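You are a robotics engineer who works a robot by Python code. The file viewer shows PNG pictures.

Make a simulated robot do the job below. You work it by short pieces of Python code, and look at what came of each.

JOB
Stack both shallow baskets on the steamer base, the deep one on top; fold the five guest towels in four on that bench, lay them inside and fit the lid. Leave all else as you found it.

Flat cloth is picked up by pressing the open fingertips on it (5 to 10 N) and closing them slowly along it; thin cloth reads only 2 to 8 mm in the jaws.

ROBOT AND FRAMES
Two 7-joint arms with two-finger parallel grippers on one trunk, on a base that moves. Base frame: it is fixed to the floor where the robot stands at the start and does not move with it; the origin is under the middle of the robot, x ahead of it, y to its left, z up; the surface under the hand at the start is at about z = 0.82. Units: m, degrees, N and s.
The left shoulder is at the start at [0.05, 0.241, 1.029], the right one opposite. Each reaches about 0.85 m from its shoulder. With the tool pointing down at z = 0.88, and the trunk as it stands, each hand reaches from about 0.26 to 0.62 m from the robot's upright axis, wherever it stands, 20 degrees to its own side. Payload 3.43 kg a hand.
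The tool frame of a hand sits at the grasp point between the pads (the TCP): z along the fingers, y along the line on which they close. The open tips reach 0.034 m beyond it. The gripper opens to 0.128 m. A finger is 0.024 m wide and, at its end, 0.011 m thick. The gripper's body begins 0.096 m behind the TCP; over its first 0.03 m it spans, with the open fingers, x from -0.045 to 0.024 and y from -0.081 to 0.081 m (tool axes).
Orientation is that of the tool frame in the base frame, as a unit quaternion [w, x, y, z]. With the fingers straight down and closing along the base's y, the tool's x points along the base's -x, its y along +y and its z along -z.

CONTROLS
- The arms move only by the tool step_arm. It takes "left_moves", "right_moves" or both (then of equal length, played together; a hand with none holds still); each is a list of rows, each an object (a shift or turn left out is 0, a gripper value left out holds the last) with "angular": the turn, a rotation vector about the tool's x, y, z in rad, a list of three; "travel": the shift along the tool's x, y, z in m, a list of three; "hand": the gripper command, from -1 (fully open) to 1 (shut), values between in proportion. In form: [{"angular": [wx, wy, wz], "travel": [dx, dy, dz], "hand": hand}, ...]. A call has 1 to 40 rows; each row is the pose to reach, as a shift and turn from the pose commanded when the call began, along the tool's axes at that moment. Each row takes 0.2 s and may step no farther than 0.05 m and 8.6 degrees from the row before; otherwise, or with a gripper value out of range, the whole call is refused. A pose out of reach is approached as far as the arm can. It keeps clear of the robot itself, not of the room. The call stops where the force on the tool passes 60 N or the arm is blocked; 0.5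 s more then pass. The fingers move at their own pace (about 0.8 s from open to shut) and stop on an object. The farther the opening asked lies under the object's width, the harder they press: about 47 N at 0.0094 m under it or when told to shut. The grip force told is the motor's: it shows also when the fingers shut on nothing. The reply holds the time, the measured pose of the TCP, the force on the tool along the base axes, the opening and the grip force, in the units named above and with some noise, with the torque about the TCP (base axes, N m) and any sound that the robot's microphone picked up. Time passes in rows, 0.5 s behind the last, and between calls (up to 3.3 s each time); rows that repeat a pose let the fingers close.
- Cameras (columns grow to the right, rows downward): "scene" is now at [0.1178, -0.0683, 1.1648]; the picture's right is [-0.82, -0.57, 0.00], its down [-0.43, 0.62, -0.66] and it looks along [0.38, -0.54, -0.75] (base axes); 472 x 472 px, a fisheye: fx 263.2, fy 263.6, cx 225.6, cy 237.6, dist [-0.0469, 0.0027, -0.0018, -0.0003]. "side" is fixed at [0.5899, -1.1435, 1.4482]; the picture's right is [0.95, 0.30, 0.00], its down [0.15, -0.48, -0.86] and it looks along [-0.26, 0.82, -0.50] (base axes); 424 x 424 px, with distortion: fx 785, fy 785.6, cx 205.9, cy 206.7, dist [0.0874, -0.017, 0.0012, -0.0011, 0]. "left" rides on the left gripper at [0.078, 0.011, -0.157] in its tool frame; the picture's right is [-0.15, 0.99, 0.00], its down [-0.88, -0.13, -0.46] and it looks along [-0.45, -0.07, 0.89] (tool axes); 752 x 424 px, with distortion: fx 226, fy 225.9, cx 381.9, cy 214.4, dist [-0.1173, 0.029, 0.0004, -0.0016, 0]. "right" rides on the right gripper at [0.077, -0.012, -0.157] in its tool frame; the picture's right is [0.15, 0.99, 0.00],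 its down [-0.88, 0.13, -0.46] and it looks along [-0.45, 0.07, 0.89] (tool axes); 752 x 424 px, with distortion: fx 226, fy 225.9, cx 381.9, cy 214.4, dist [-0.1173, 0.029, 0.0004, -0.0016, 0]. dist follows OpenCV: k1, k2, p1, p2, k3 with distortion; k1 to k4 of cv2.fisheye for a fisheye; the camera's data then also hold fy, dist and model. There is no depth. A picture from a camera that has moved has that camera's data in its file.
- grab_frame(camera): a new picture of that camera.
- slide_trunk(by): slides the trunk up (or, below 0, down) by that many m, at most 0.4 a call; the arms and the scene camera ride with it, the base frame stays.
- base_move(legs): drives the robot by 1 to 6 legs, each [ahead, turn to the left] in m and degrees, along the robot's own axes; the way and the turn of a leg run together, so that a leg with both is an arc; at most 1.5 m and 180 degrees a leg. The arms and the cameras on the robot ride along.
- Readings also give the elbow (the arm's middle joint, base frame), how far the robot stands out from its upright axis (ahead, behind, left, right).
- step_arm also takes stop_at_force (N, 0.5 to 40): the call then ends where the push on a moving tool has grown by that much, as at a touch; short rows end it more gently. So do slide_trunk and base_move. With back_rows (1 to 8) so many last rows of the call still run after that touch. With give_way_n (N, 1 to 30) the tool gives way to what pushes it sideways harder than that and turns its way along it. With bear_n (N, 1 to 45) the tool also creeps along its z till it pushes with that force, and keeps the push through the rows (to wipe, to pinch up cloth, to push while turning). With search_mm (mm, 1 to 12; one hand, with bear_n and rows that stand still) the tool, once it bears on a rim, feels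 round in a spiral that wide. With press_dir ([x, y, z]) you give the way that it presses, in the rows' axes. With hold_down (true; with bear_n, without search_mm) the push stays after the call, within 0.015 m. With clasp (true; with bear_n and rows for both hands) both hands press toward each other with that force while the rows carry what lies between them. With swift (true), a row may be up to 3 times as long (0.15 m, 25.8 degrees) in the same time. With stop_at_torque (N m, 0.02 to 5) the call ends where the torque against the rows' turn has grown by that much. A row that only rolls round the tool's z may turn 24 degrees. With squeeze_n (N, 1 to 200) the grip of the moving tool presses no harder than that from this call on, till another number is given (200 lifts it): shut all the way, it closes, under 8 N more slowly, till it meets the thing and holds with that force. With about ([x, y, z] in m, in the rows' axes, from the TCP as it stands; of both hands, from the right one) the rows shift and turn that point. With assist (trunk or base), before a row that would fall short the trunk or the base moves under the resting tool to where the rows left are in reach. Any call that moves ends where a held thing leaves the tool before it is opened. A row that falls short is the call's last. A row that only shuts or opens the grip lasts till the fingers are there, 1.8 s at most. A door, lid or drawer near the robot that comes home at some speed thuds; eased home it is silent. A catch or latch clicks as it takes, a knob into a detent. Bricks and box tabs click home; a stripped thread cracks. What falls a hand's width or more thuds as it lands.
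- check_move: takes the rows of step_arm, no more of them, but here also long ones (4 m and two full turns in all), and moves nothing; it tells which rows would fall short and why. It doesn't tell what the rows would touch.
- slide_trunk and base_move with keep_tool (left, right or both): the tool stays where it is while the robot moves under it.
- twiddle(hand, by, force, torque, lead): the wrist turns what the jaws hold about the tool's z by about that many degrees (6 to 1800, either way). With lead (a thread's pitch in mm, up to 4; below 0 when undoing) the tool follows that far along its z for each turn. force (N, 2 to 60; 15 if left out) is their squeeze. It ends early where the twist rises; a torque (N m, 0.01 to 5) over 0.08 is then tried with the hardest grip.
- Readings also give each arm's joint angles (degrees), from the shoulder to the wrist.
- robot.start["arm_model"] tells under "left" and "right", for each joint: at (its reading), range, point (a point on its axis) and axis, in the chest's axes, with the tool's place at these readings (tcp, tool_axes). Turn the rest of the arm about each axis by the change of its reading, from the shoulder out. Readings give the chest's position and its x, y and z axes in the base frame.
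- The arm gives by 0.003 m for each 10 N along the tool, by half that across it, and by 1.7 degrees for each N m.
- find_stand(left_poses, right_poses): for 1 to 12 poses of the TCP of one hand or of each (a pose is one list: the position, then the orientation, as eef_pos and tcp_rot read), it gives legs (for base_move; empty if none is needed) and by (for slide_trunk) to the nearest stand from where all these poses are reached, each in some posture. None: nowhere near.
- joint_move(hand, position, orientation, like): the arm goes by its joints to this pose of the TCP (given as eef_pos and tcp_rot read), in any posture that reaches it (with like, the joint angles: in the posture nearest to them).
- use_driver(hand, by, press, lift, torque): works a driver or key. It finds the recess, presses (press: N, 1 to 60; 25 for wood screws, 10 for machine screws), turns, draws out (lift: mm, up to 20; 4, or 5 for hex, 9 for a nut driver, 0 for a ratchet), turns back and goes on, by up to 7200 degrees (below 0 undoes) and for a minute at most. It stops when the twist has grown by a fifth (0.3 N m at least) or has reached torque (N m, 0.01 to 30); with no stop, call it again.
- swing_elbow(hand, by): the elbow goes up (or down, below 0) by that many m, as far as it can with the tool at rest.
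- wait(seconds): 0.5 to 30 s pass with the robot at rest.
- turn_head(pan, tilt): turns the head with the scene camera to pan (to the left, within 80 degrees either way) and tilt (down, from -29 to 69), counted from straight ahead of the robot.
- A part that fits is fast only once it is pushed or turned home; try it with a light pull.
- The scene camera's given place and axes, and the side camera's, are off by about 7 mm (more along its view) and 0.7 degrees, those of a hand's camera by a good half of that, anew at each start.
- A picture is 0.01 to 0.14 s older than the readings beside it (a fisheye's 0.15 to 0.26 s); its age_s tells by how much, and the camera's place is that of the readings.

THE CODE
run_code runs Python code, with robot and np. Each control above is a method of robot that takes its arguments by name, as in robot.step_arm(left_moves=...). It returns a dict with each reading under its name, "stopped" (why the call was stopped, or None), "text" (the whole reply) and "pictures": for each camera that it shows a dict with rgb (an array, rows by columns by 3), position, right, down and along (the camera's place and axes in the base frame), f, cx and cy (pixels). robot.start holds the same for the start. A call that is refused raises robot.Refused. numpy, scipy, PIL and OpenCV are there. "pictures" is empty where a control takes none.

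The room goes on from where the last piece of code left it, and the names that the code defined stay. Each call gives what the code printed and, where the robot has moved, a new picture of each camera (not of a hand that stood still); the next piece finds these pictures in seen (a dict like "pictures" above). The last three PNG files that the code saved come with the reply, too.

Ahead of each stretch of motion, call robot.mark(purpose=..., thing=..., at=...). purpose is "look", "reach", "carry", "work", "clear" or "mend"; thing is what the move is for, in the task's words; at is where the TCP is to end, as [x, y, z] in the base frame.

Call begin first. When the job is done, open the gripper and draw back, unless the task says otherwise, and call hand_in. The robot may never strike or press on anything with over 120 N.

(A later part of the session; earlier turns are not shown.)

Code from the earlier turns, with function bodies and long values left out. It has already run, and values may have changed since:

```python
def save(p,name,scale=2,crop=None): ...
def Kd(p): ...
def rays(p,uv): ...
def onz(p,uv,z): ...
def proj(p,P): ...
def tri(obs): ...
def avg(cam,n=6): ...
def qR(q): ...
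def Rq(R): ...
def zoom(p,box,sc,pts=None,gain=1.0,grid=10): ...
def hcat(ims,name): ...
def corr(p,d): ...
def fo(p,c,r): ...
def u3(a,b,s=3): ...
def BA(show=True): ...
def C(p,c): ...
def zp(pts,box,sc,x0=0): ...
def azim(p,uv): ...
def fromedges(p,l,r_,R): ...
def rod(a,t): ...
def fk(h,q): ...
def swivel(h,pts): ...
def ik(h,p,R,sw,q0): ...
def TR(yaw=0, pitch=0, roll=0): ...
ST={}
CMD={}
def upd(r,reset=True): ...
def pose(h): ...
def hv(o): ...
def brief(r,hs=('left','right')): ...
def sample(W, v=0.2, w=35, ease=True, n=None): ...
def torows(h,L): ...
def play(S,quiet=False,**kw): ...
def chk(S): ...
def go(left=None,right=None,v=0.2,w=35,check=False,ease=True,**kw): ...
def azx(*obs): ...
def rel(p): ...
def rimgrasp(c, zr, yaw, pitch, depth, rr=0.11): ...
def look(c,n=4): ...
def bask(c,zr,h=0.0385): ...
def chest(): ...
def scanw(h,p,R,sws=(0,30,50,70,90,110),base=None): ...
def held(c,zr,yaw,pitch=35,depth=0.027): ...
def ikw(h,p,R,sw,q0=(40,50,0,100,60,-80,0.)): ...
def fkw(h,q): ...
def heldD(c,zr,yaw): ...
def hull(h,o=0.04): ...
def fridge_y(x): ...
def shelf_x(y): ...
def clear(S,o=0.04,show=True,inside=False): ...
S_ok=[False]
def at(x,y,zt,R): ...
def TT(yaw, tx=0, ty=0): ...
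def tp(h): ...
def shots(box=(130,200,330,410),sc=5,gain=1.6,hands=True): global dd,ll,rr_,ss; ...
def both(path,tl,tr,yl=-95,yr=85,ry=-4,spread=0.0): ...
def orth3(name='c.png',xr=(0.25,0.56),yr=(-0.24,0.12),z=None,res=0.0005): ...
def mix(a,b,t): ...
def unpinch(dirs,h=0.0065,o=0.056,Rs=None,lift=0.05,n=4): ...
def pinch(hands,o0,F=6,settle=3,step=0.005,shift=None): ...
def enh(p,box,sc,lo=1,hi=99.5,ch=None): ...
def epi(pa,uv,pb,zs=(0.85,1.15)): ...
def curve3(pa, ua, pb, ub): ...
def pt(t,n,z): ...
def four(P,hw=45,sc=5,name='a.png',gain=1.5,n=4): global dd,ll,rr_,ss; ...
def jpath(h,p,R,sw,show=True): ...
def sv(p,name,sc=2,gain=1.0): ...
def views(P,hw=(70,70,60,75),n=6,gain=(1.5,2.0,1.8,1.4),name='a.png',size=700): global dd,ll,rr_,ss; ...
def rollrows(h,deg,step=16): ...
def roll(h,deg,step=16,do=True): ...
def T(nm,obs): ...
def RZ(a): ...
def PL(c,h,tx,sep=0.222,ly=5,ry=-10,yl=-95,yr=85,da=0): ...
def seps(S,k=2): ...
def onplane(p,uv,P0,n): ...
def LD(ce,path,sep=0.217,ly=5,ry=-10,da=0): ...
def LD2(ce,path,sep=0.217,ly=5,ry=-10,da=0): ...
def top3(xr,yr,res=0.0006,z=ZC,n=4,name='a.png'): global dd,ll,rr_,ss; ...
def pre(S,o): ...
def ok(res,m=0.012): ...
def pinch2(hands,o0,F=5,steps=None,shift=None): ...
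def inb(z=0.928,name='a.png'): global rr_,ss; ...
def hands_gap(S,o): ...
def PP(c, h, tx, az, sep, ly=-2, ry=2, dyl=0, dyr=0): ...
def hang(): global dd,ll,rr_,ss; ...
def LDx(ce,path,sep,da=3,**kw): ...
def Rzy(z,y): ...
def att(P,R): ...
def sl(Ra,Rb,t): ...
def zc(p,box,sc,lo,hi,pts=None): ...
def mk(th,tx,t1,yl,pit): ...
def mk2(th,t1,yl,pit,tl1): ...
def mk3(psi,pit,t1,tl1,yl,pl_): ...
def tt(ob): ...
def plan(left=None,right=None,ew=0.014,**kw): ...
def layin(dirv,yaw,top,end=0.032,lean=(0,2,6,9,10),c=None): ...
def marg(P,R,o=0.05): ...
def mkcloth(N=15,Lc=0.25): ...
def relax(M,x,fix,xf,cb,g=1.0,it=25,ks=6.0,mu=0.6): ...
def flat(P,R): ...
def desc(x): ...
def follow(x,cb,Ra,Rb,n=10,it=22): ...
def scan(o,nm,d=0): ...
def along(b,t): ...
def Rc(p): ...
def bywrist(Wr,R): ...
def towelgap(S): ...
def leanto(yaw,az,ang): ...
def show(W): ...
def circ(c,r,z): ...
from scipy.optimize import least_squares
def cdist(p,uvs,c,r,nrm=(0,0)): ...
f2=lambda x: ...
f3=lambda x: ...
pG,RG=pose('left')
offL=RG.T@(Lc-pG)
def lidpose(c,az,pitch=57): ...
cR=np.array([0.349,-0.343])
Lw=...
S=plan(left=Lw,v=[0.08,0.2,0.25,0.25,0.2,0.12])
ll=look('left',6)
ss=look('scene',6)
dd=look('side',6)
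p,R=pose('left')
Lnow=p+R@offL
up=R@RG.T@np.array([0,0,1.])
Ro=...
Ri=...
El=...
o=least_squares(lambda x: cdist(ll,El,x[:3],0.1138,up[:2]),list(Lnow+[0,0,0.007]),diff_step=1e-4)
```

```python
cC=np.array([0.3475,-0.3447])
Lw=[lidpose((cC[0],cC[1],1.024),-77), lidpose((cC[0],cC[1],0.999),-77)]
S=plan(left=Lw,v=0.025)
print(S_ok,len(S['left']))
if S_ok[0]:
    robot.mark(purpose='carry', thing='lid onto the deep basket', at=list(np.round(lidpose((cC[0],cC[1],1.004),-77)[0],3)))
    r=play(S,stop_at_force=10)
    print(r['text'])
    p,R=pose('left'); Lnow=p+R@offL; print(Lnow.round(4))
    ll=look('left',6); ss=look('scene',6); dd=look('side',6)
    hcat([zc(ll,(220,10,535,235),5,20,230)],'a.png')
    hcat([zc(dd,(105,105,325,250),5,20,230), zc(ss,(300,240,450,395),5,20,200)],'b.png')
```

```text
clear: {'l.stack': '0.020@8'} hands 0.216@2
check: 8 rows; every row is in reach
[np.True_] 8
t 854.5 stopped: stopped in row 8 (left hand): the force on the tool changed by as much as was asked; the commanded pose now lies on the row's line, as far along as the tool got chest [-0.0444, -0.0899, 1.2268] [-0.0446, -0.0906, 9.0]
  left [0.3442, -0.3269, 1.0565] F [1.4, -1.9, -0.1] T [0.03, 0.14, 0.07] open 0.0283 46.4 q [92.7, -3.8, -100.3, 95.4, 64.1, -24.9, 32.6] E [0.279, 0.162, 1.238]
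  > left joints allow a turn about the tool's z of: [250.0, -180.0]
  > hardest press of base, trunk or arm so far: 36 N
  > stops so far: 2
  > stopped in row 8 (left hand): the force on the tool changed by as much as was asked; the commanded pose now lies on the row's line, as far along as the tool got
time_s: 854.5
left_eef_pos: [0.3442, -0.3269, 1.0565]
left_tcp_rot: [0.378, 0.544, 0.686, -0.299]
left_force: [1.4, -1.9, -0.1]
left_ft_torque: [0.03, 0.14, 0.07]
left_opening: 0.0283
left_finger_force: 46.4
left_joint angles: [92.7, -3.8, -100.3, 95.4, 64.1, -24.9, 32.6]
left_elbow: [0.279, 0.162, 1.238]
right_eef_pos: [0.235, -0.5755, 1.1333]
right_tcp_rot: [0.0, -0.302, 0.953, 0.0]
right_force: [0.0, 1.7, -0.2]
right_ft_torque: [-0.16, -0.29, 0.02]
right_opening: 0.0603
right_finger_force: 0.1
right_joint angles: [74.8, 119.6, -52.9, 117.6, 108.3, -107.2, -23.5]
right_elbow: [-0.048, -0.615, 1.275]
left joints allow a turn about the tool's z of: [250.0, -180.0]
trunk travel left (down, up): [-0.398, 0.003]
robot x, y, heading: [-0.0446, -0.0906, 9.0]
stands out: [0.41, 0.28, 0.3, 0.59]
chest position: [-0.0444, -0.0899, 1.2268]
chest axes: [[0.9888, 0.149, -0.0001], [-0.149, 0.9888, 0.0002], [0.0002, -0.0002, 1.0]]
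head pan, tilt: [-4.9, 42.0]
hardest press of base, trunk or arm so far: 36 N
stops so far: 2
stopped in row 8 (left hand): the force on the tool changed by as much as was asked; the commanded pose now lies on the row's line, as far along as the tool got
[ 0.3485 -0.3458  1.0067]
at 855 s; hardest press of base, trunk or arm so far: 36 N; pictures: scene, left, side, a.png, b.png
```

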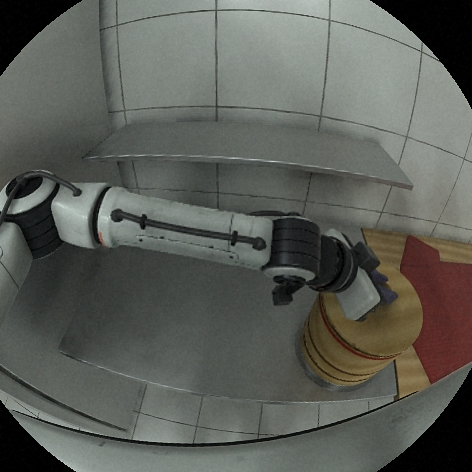

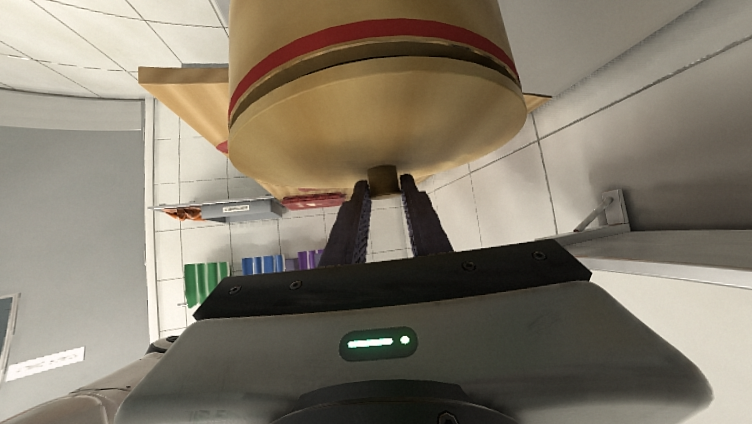

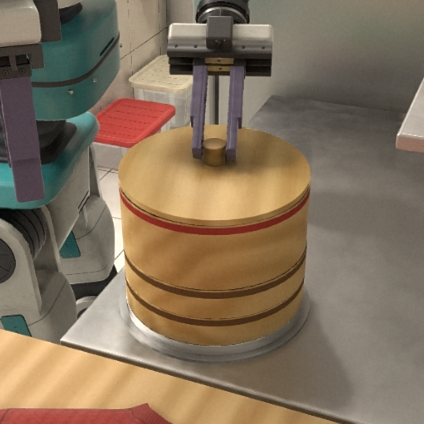

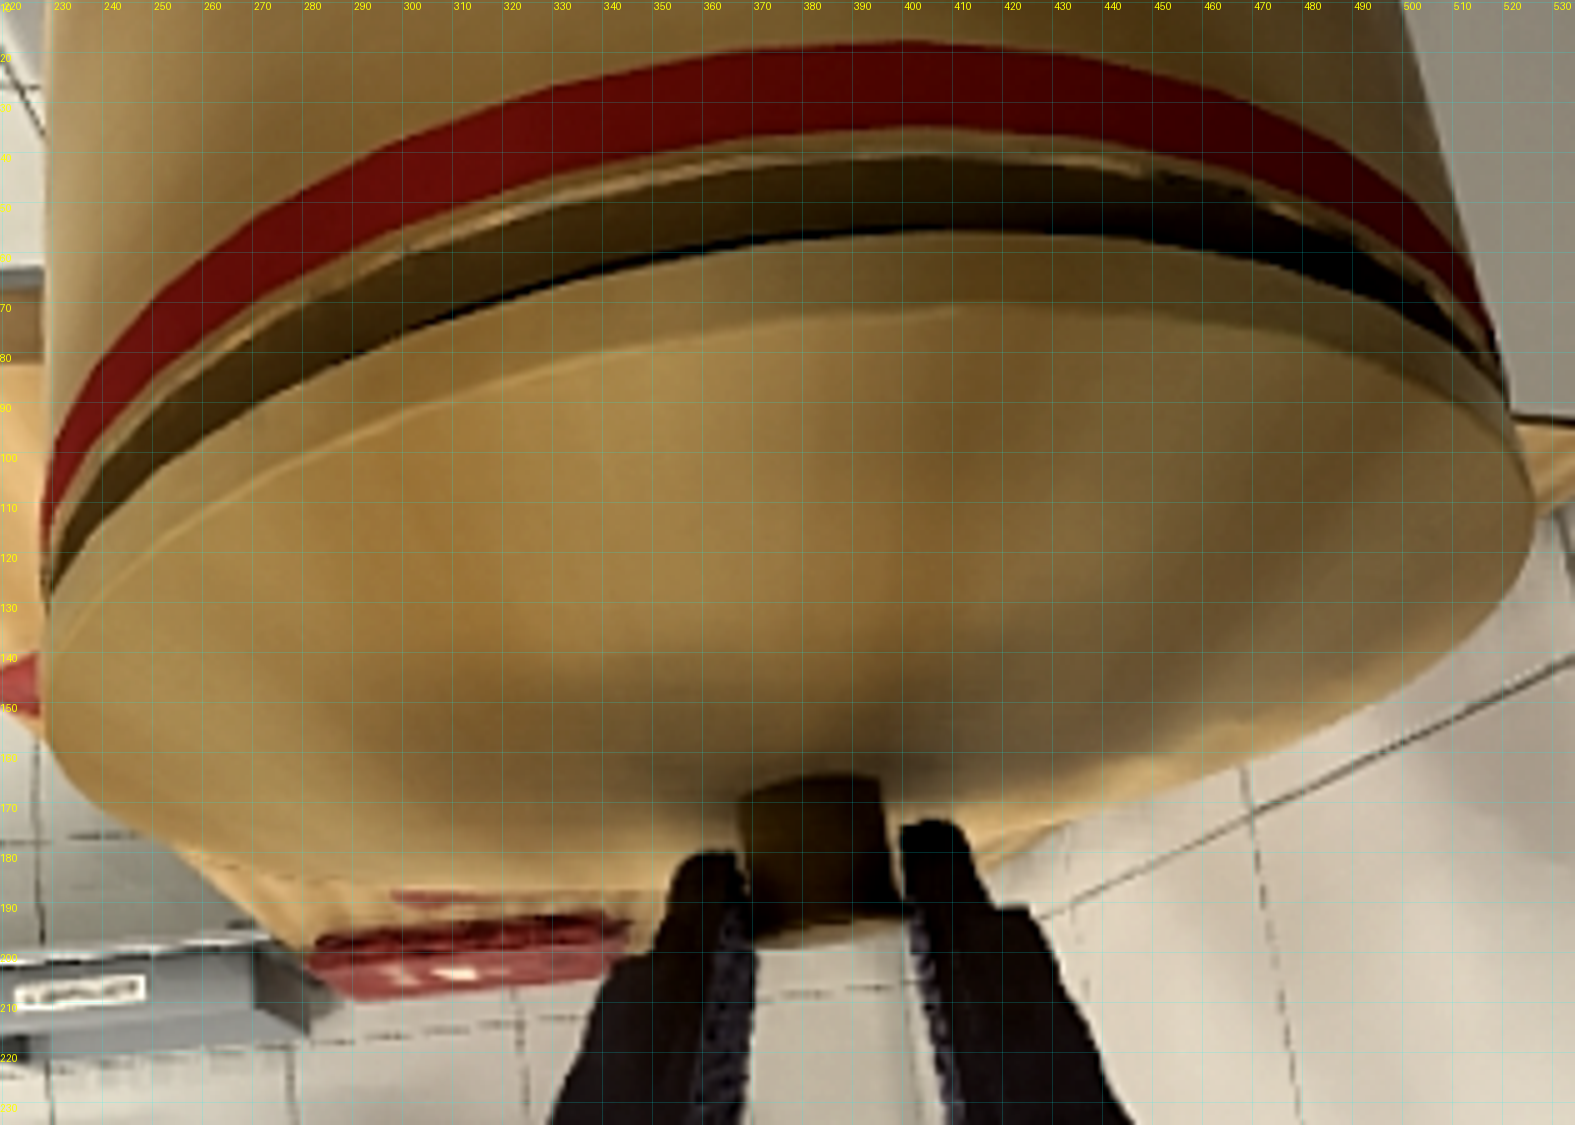

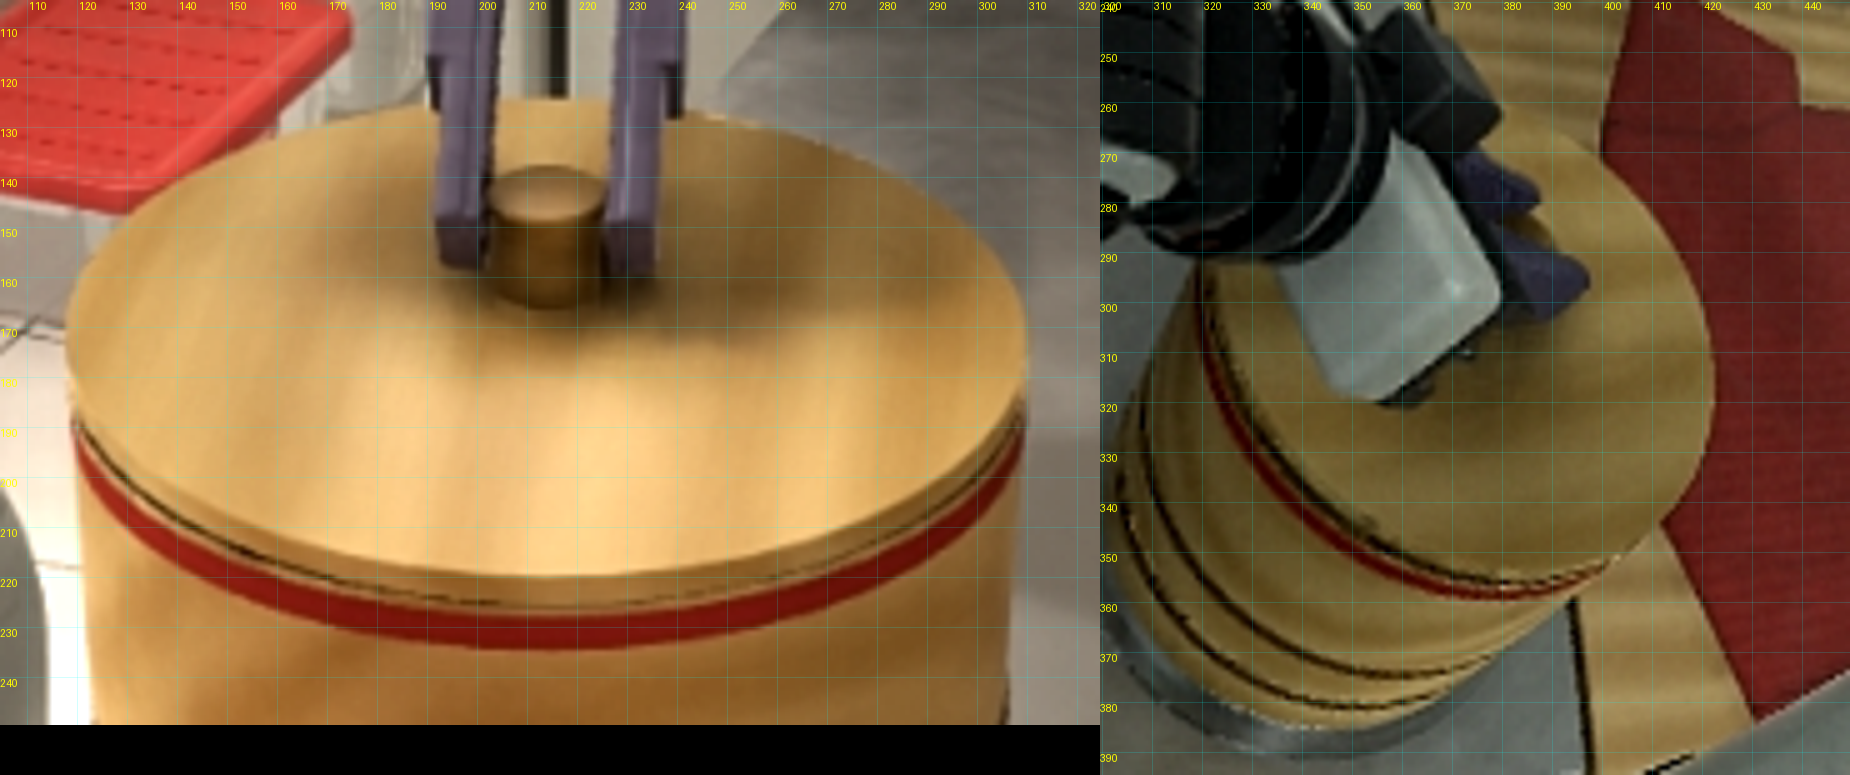

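```python
llT=look('left',12); ssT=look('scene',12); ddT=look('side',12)
hcat([zc(llT,(222,25,380,190),6,5,170),zc(llT,(380,25,535,190),6,5,170)],'a.png')
hcat([zc(ddT,(110,115,220,245),8,20,230),zc(ddT,(215,115,325,245),8,20,230)],'b.png')
hcat([zc(ssT,(310,255,430,370),12,15,170)],'c.png')
```

```text
at 855 s; hardest press of base, trunk or arm so far: 36 N; pictures: a.png, b.png, c.png
```

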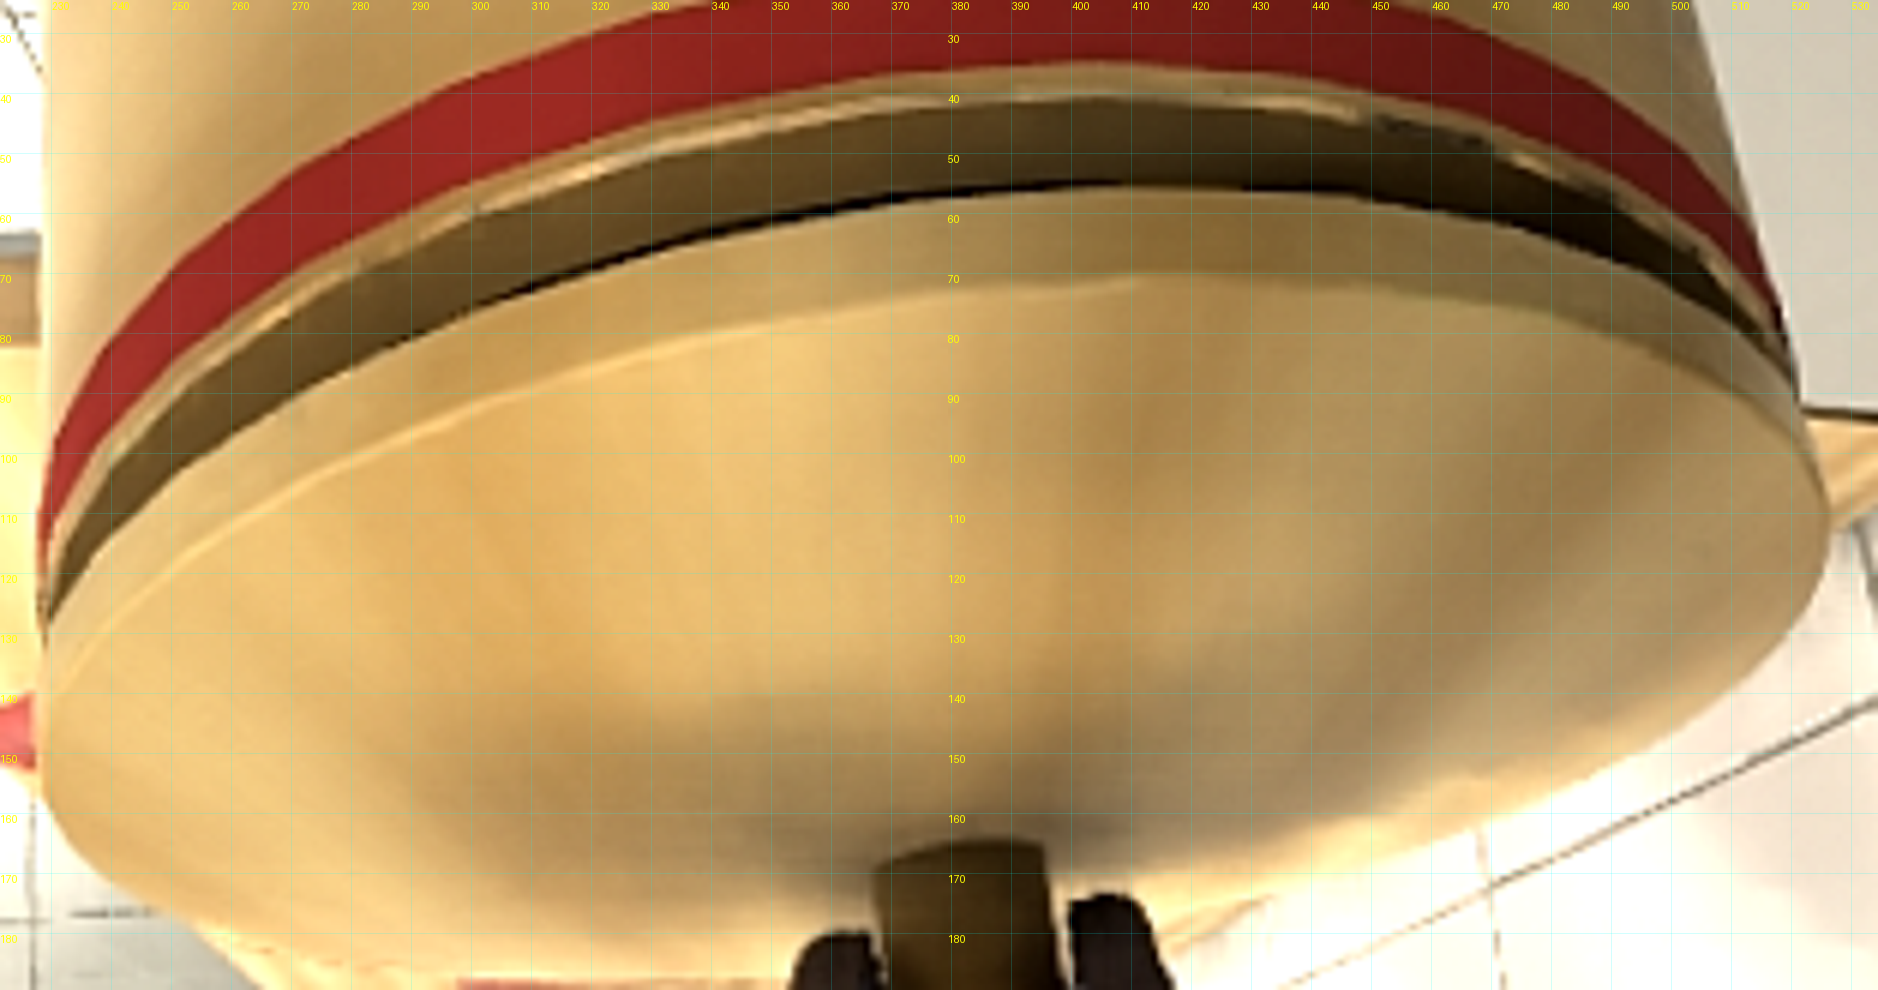

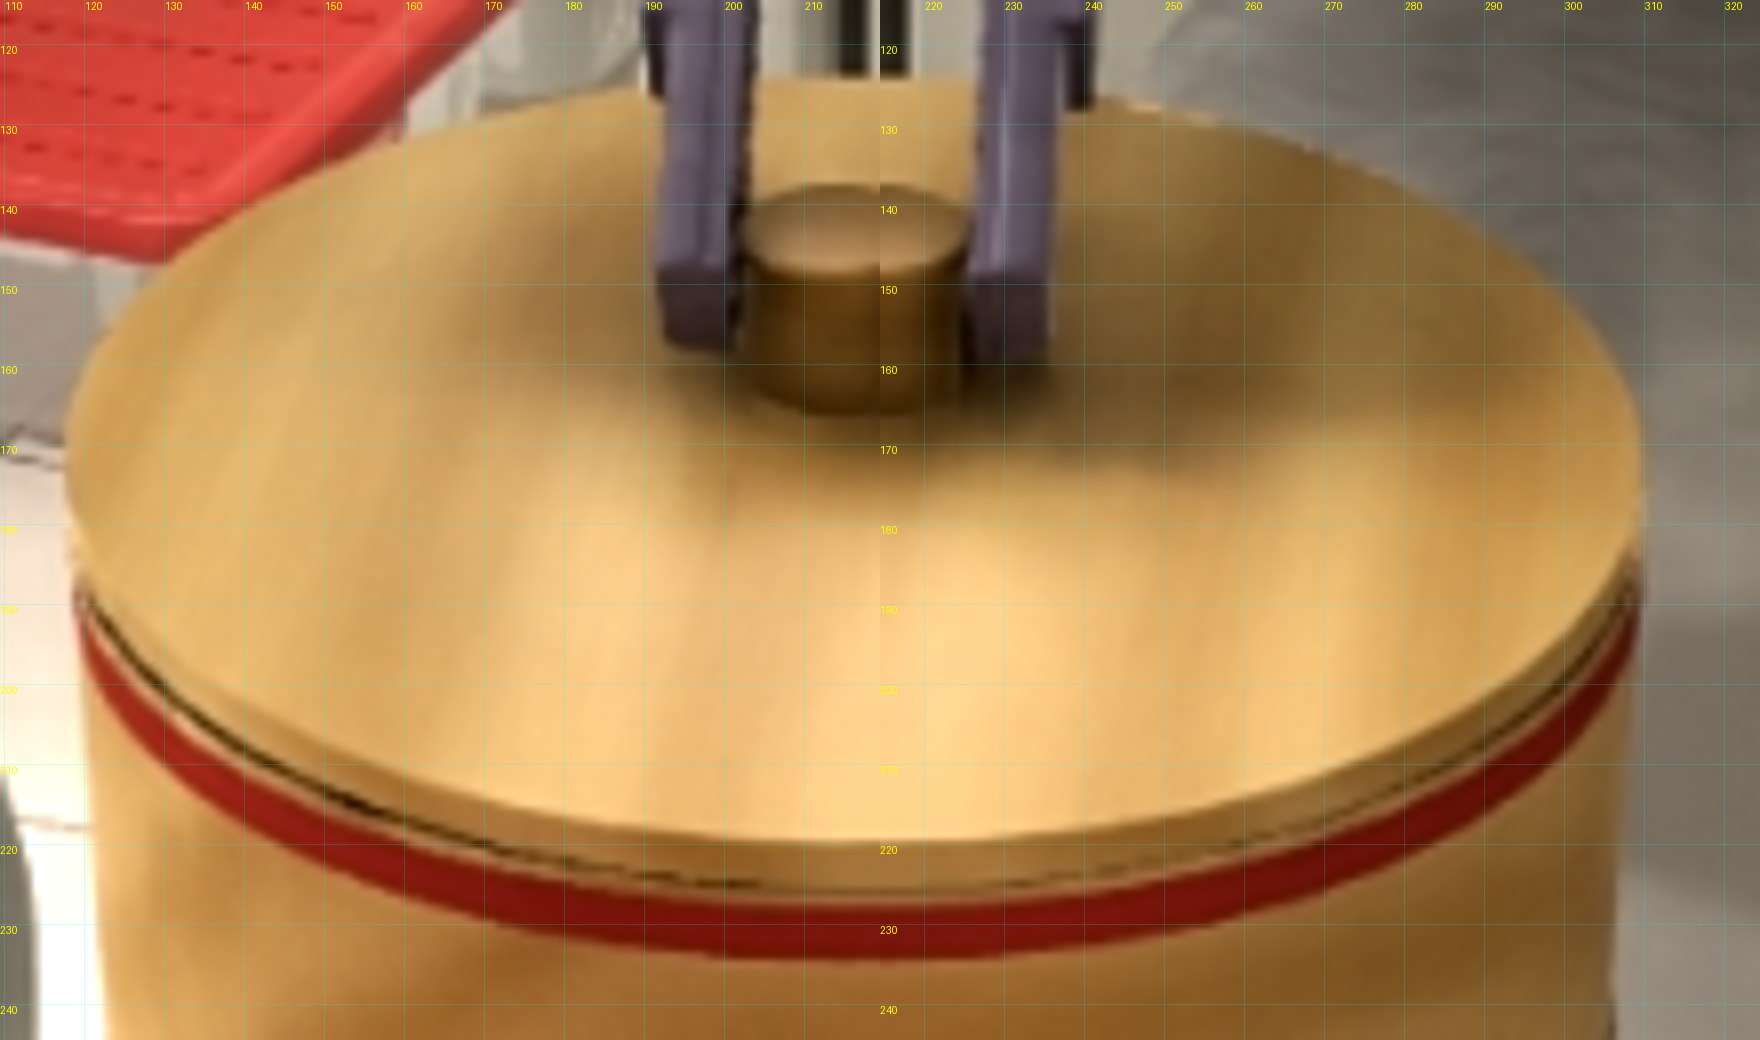

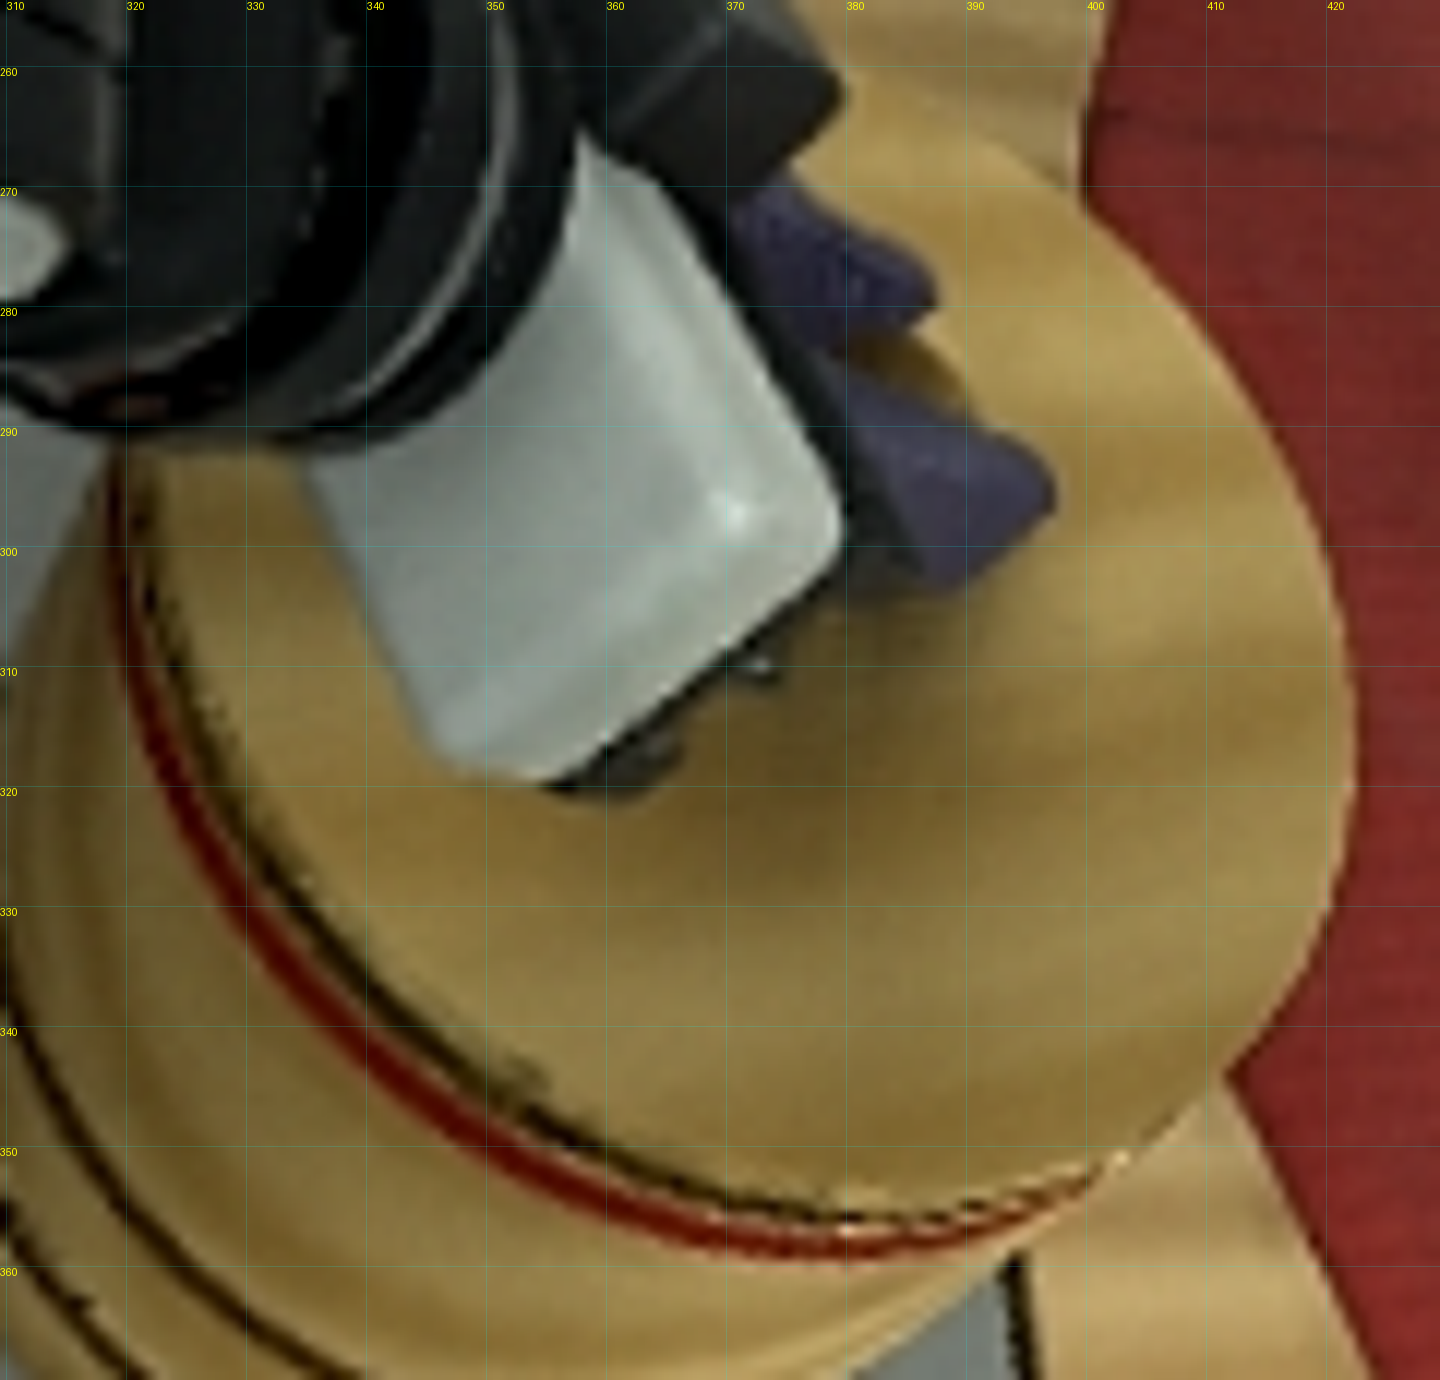

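```python
A=lambda *a: np.array(a,float)
L_rim=A((232,117),(240,102.5),(252,88.5),(273,73),(300,60),(330,50.7),(368,43),(405,40.3),(447,44.5),(475,51.7),(503,67),(515,79))
L_red=A((231,113),(238,99),(250,84.5),(270,70),(298,55.5),(330,44.7),(368,37),(405,34.6),(440,37.7),(470,44.5),(492,54),(508,67))
L_bot=A((231,126),(238,115.5),(252,102.5),(272,89.5),(300,76.5),(335,65.3),(372,58.2),(412,55.4),(447,57.2),(475,62.5),(497,70),(510,78))
L_top=A((232,137),(252,117.5),(272,104),(300,92),(335,80.7),(372,74),(412,70.5),(450,72.5),(485,78.5),(510,90),(522,102),(526.5,112),(524,122),(515,134),(500,147),(228,155),(232,164),(240,171))
D_top=A((117.5,172),(120,160),(130,147.5),(150,135),(170,128.5),(210,124),(250,128),(280,138.5),(300,152),(308,164),(309.8,174),(306,189),(295,201),(275,210),(250,216.8),(215,219.8),(180,216.2),(150,207),(130,195))
D_bot=A((122,189),(135,203.5),(150,212.5),(170,219.5),(200,224.5),(220,225.3),(250,222.7),(275,215.3),(295,204.3),(305,193))
S_top=A((400,272),(410,283),(418,296),(422.3,312),(421.5,325),(417,337),(412,343.5),(390,266))
S_red=A((319,296),(320.5,310),(324,320),(330,330.5),(340,342),(350,349.5),(360,354.7),(370,357.7),(380,358.4),(390,357))
# rim in the side camera, from the picture before the lid came
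D_rim=A((118.8,182),(121,171),(140,153),(170,140),(215,135.5),(260,142),(290,155),(306,170),(310,182),(300,201),(280,214),(250,223),(215,226.2),(180,223),(150,214.5),(130,202))
def lidc(x,top):
    n=np.array([x[3],x[4],1.]); n/=np.linalg.norm(n); return np.array(x[:3])+(0.0072*n if top else 0)
for r_ in (0.1138,0.115):
    oR=least_squares(lambda x: cdist(llT,L_rim,x,r_-0.0006),[0.349,-0.343,1.003],diff_step=1e-4)
    oL=least_squares(lambda x: np.r_[cdist(llT,L_top,lidc(x,1),r_,x[3:]),cdist(llT,L_bot,lidc(x,0),r_,x[3:])],[0.349,-0.343,1.006,0.01,-0.02],diff_step=1e-4)
    print('left r',r_,'rim',oR.x.round(4),oR.fun.std().round(2),'lid',oL.x.round(4),oL.fun.std().round(2),'rel',(oL.x[:3]-oR.x).round(4))
    oR=least_squares(lambda x: cdist(ddT,D_rim,x,r_),[0.349,-0.343,1.003],diff_step=1e-4)
    oL=least_squares(lambda x: np.r_[cdist(ddT,D_top,lidc(x,1),r_,x[3:]),cdist(ddT,D_bot,lidc(x,0),r_,x[3:])],[0.349,-0.343,1.006,0.01,-0.02],diff_step=1e-4)
    print('side r',r_,'rim',oR.x.round(4),oR.fun.std().round(2),'lid',oL.x.round(4),oL.fun.std().round(2),'rel',(oL.x[:3]-oR.x).round(4))
# joint: each camera has its own shift; the rim is the origin
def fj(x):
    lid=x[:5]; r_=0.1143; bl,bd,bs=x[5:8],x[8:11],x[11:14]; rs=x[14]; zr=x[15]
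    c0=np.array([0.349,-0.343,1.0])
    def lc(b,top): return lidc(np.r_[c0+b+lid[:3],lid[3:]],top)
    return np.r_[cdist(llT,L_rim,c0+bl,r_-0.0006+rs),cdist(llT,L_top,lc(bl,1),r_,lid[3:]),cdist(llT,L_bot,lc(bl,0),r_,lid[3:]),
        cdist(ddT,D_rim,c0+bd,r_+rs),cdist(ddT,D_top,lc(bd,1),r_,lid[3:]),cdist(ddT,D_bot,lc(bd,0),r_,lid[3:]),
        cdist(ssT,S_red,c0+bs+[0,0,zr],r_+rs+0.0005),cdist(ssT,S_top,lc(bs,1),r_,lid[3:]),np.r_[bl,bd,bs]/0.01,rs/0.001,(zr+0.0068)/0.0005]
x0=np.r_[0.0003,0.0003,0.004,0.01,-0.02,np.full(9,0.0005),0.0002,-0.0068]
o=least_squares(fj,x0,x_scale=1e-3,diff_step=None,jac='3-point')
print(o.x.round(4),o.fun.std().round(2)); cov=np.linalg.inv(o.jac.T@o.jac)*o.fun.var(); print(np.sqrt(np.diag(cov))[:5].round(4))
```

```text
left r 0.1138 rim [ 0.3487 -0.3434  1.0026] 0.37 lid [ 0.3483 -0.343   1.0059  0.0215 -0.0412] 0.43 rel [-0.0005  0.0005  0.0033]
side r 0.1138 rim [ 0.3495 -0.3476  1.0039] 0.55 lid [ 0.3508 -0.3524  1.0119  0.0317 -0.0259] 0.38 rel [ 0.0013 -0.0048  0.008 ]
left r 0.115 rim [ 0.3491 -0.3454  1.0018] 0.37 lid [ 0.3486 -0.3449  1.0052  0.0215 -0.0414] 0.41 rel [-0.0005  0.0005  0.0034]
side r 0.115 rim [ 0.347  -0.3392  0.9991] 0.55 lid [ 0.3483 -0.3441  1.0073  0.0317 -0.026 ] 0.37 rel [ 0.0013 -0.0049  0.0082]
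[-0.0006  0.0007  0.0048  0.0241 -0.0323 -0.0001 -0.0016  0.0017  0.0006
 -0.0038  0.0037 -0.0024  0.0004  0.0017 -0.0002 -0.0068] 0.48
[0.0002 0.0003 0.0002 0.0012 0.0019]
at 855 s; hardest press of base, trunk or arm so far: 36 N; pictures: none, as the robot has not moved
```

```python
p,R=pose('left'); print(CMD['left'][0],p)
Rc_=CMD['left'][1]
def rel(dl,hand=1.0): return [{'travel':list(map(float,Rc_.T@np.array(d))),'angular':[0,0,0],'hand':hand} for d in dl]
rows=rel([(0.0008,-0.001,0),(0.0015,-0.002,-0.0005),(0.0016,-0.0021,-0.002),(0.0013,-0.0017,-0.004),(0.0008,-0.0008,-0.006),(0.0006,-0.0003,-0.007),(0.0006,-0.0003,-0.007)])
robot.mark(purpose='work', thing='lid: seat it in the rim', at=list(np.round(p+[0.0006,-0.0003,-0.005],3)))
r=robot.step_arm(left_moves=rows,stop_at_force=25)
print(r['text'])
```

```text
[ 0.3442 -0.3269  1.0565] [ 0.3442 -0.3269  1.0565]
time_s: 856.1
left_eef_pos: [0.3439, -0.3268, 1.0519]
left_tcp_rot: [0.38, 0.548, 0.685, -0.294]
left_force: [0.2, -1.5, 2.7]
left_ft_torque: [0.06, -0.16, -0.18]
left_opening: 0.0283
left_finger_force: 47.0
left_joint angles: [92.2, -3.9, -100.6, 95.3, 62.9, -25.2, 32.7]
left_elbow: [0.279, 0.161, 1.235]
right_eef_pos: [0.2347, -0.5754, 1.1334]
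right_tcp_rot: [0.0, -0.303, 0.953, 0.0]
right_force: [0.1, 1.8, -0.2]
right_ft_torque: [-0.16, -0.28, 0.02]
right_opening: 0.0603
right_finger_force: 0.1
right_joint angles: [74.8, 119.6, -52.9, 117.6, 108.3, -107.1, -23.5]
right_elbow: [-0.048, -0.615, 1.275]
left joints allow a turn about the tool's z of: [240.0, -180.0]
trunk travel left (down, up): [-0.398, 0.003]
robot x, y, heading: [-0.0446, -0.0906, 9.0]
stands out: [0.41, 0.28, 0.3, 0.59]
chest position: [-0.0448, -0.0899, 1.2269]
chest axes: [[0.9889, 0.1489, 0.0003], [-0.1489, 0.9889, 0.0001], [-0.0003, -0.0001, 1.0]]
head pan, tilt: [-4.9, 42.0]
hardest press of base, trunk or arm so far: 36 N
stops so far: 2
at 856 s; hardest press of base, trunk or arm so far: 36 N; pictures: scene, left, side
```

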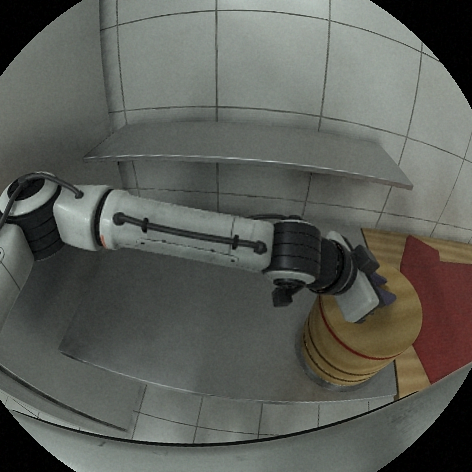

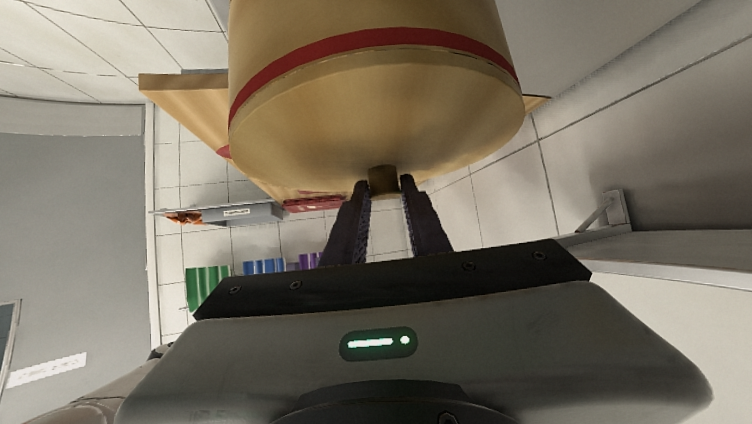

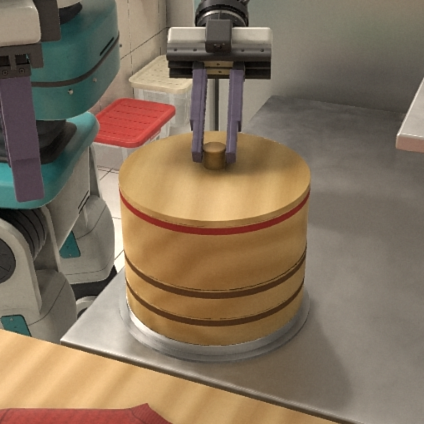

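```python
llU=look('left',10); ssU=look('scene',10); ddU=look('side',10)
hcat([zc(llU,(222,20,380,170),6,5,190),zc(llU,(380,20,535,170),6,5,190)],'a.png')
hcat([zc(ddU,(105,115,325,370),4,20,230),zc(ssU,(295,250,430,400),7,15,170)],'b.png')
p,R=pose('left'); print(p, (p+R@offL).round(4))
```

```text
[ 0.3442 -0.3269  1.0565] [ 0.3485 -0.3458  1.0067]
at 856 s; hardest press of base, trunk or arm so far: 36 N; pictures: a.png, b.png
```

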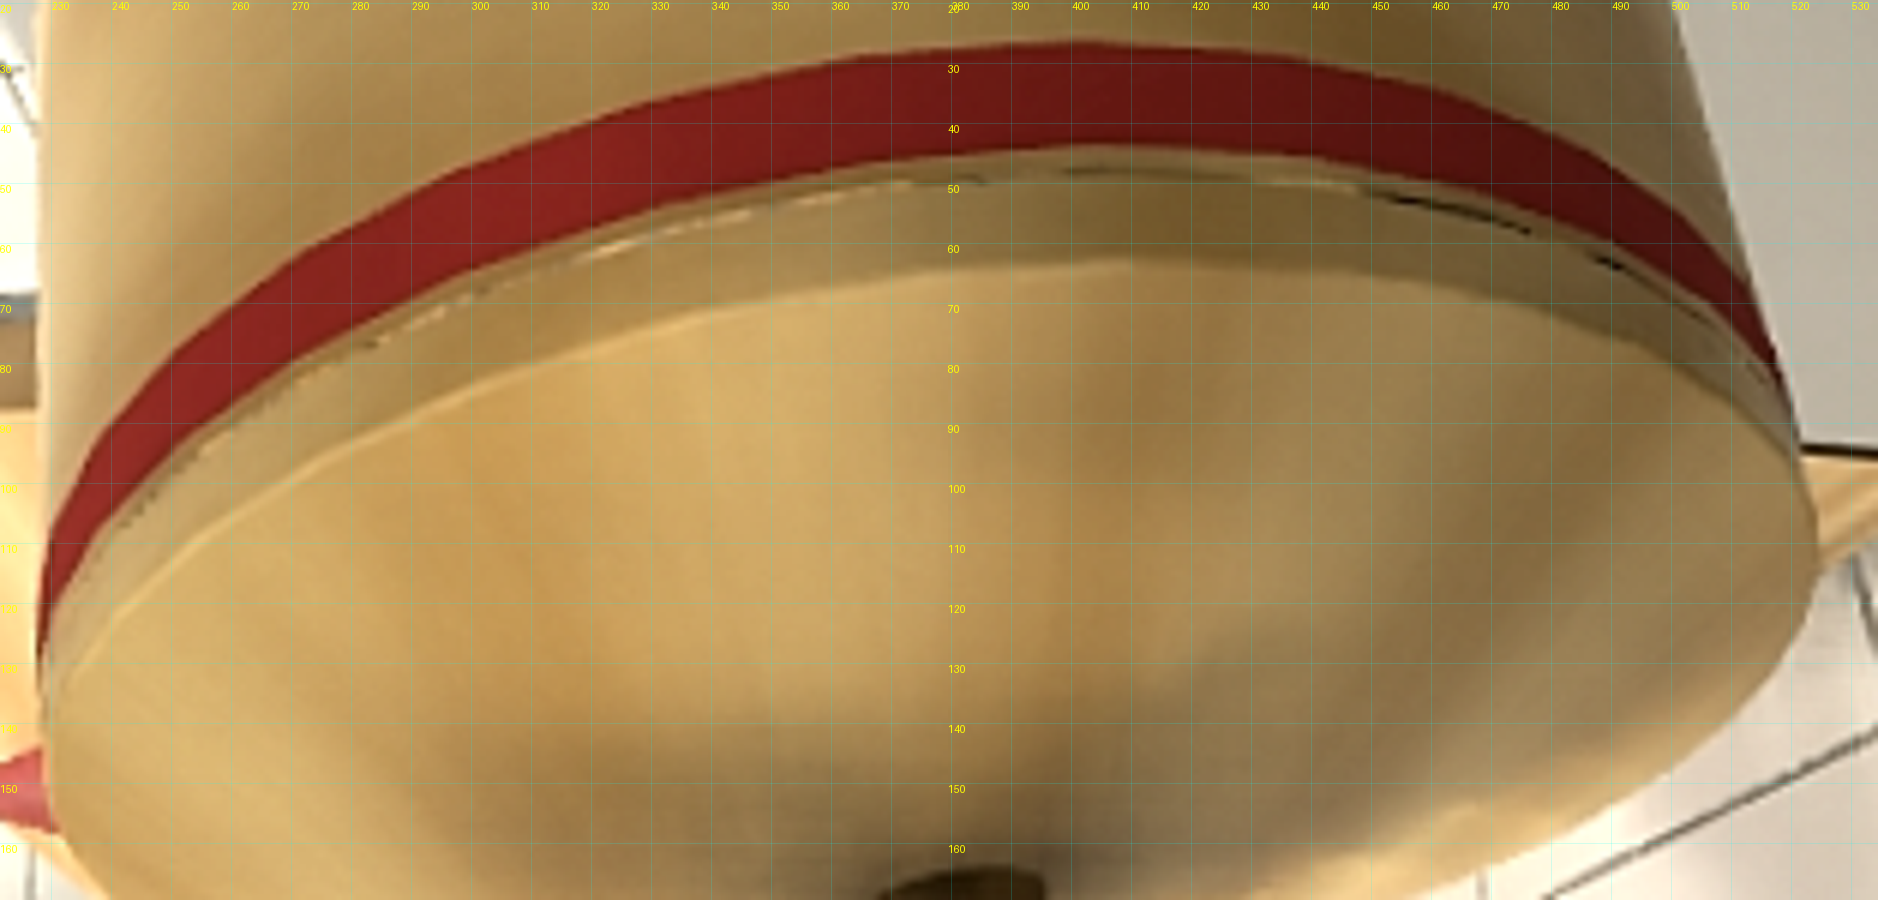

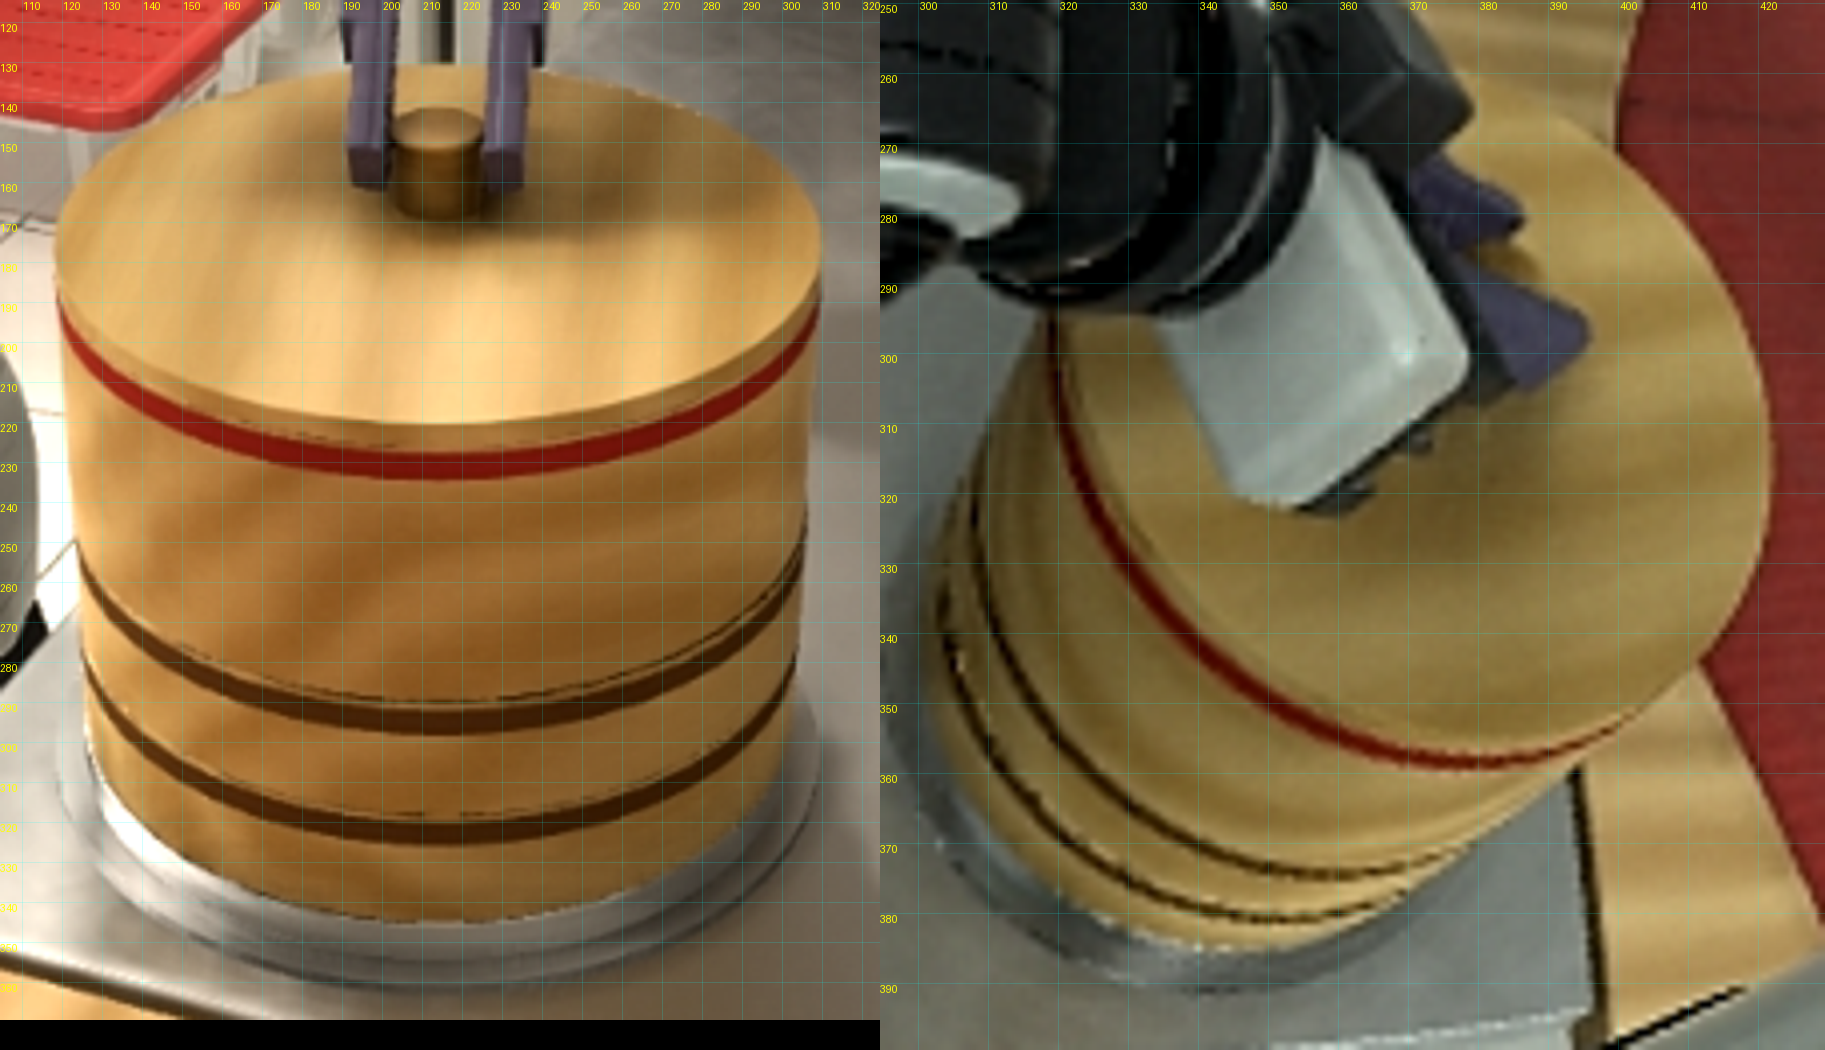

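```python
z0=r['left_eef_pos'][2]
rows=rel([(0,0,-0.002),(0,0,-0.004),(0,0,-0.006),(0,0,-0.008),(0,0,-0.008)])
robot.mark(purpose='work', thing='lid: press it home', at=[0.344,-0.327,1.051])
r=robot.step_arm(left_moves=rows,stop_at_force=18)
print(r['stopped'], r['left_eef_pos'], r['left_force'], r['left_opening'], z0)
print([l for l in r['text'].split('\n') if 'sound' in l or 'click' in l or 'mean' in l])
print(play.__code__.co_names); print(type(ST), list(ST.keys())[:8])
```

```text
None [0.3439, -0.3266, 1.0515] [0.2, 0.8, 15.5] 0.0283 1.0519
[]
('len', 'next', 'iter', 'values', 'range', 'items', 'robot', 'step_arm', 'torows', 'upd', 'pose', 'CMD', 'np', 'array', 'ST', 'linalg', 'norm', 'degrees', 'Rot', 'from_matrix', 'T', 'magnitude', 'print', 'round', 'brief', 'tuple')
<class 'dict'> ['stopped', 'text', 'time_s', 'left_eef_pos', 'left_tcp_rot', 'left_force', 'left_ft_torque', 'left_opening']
at 857 s; hardest press of base, trunk or arm so far: 36 N; pictures: scene, side
```

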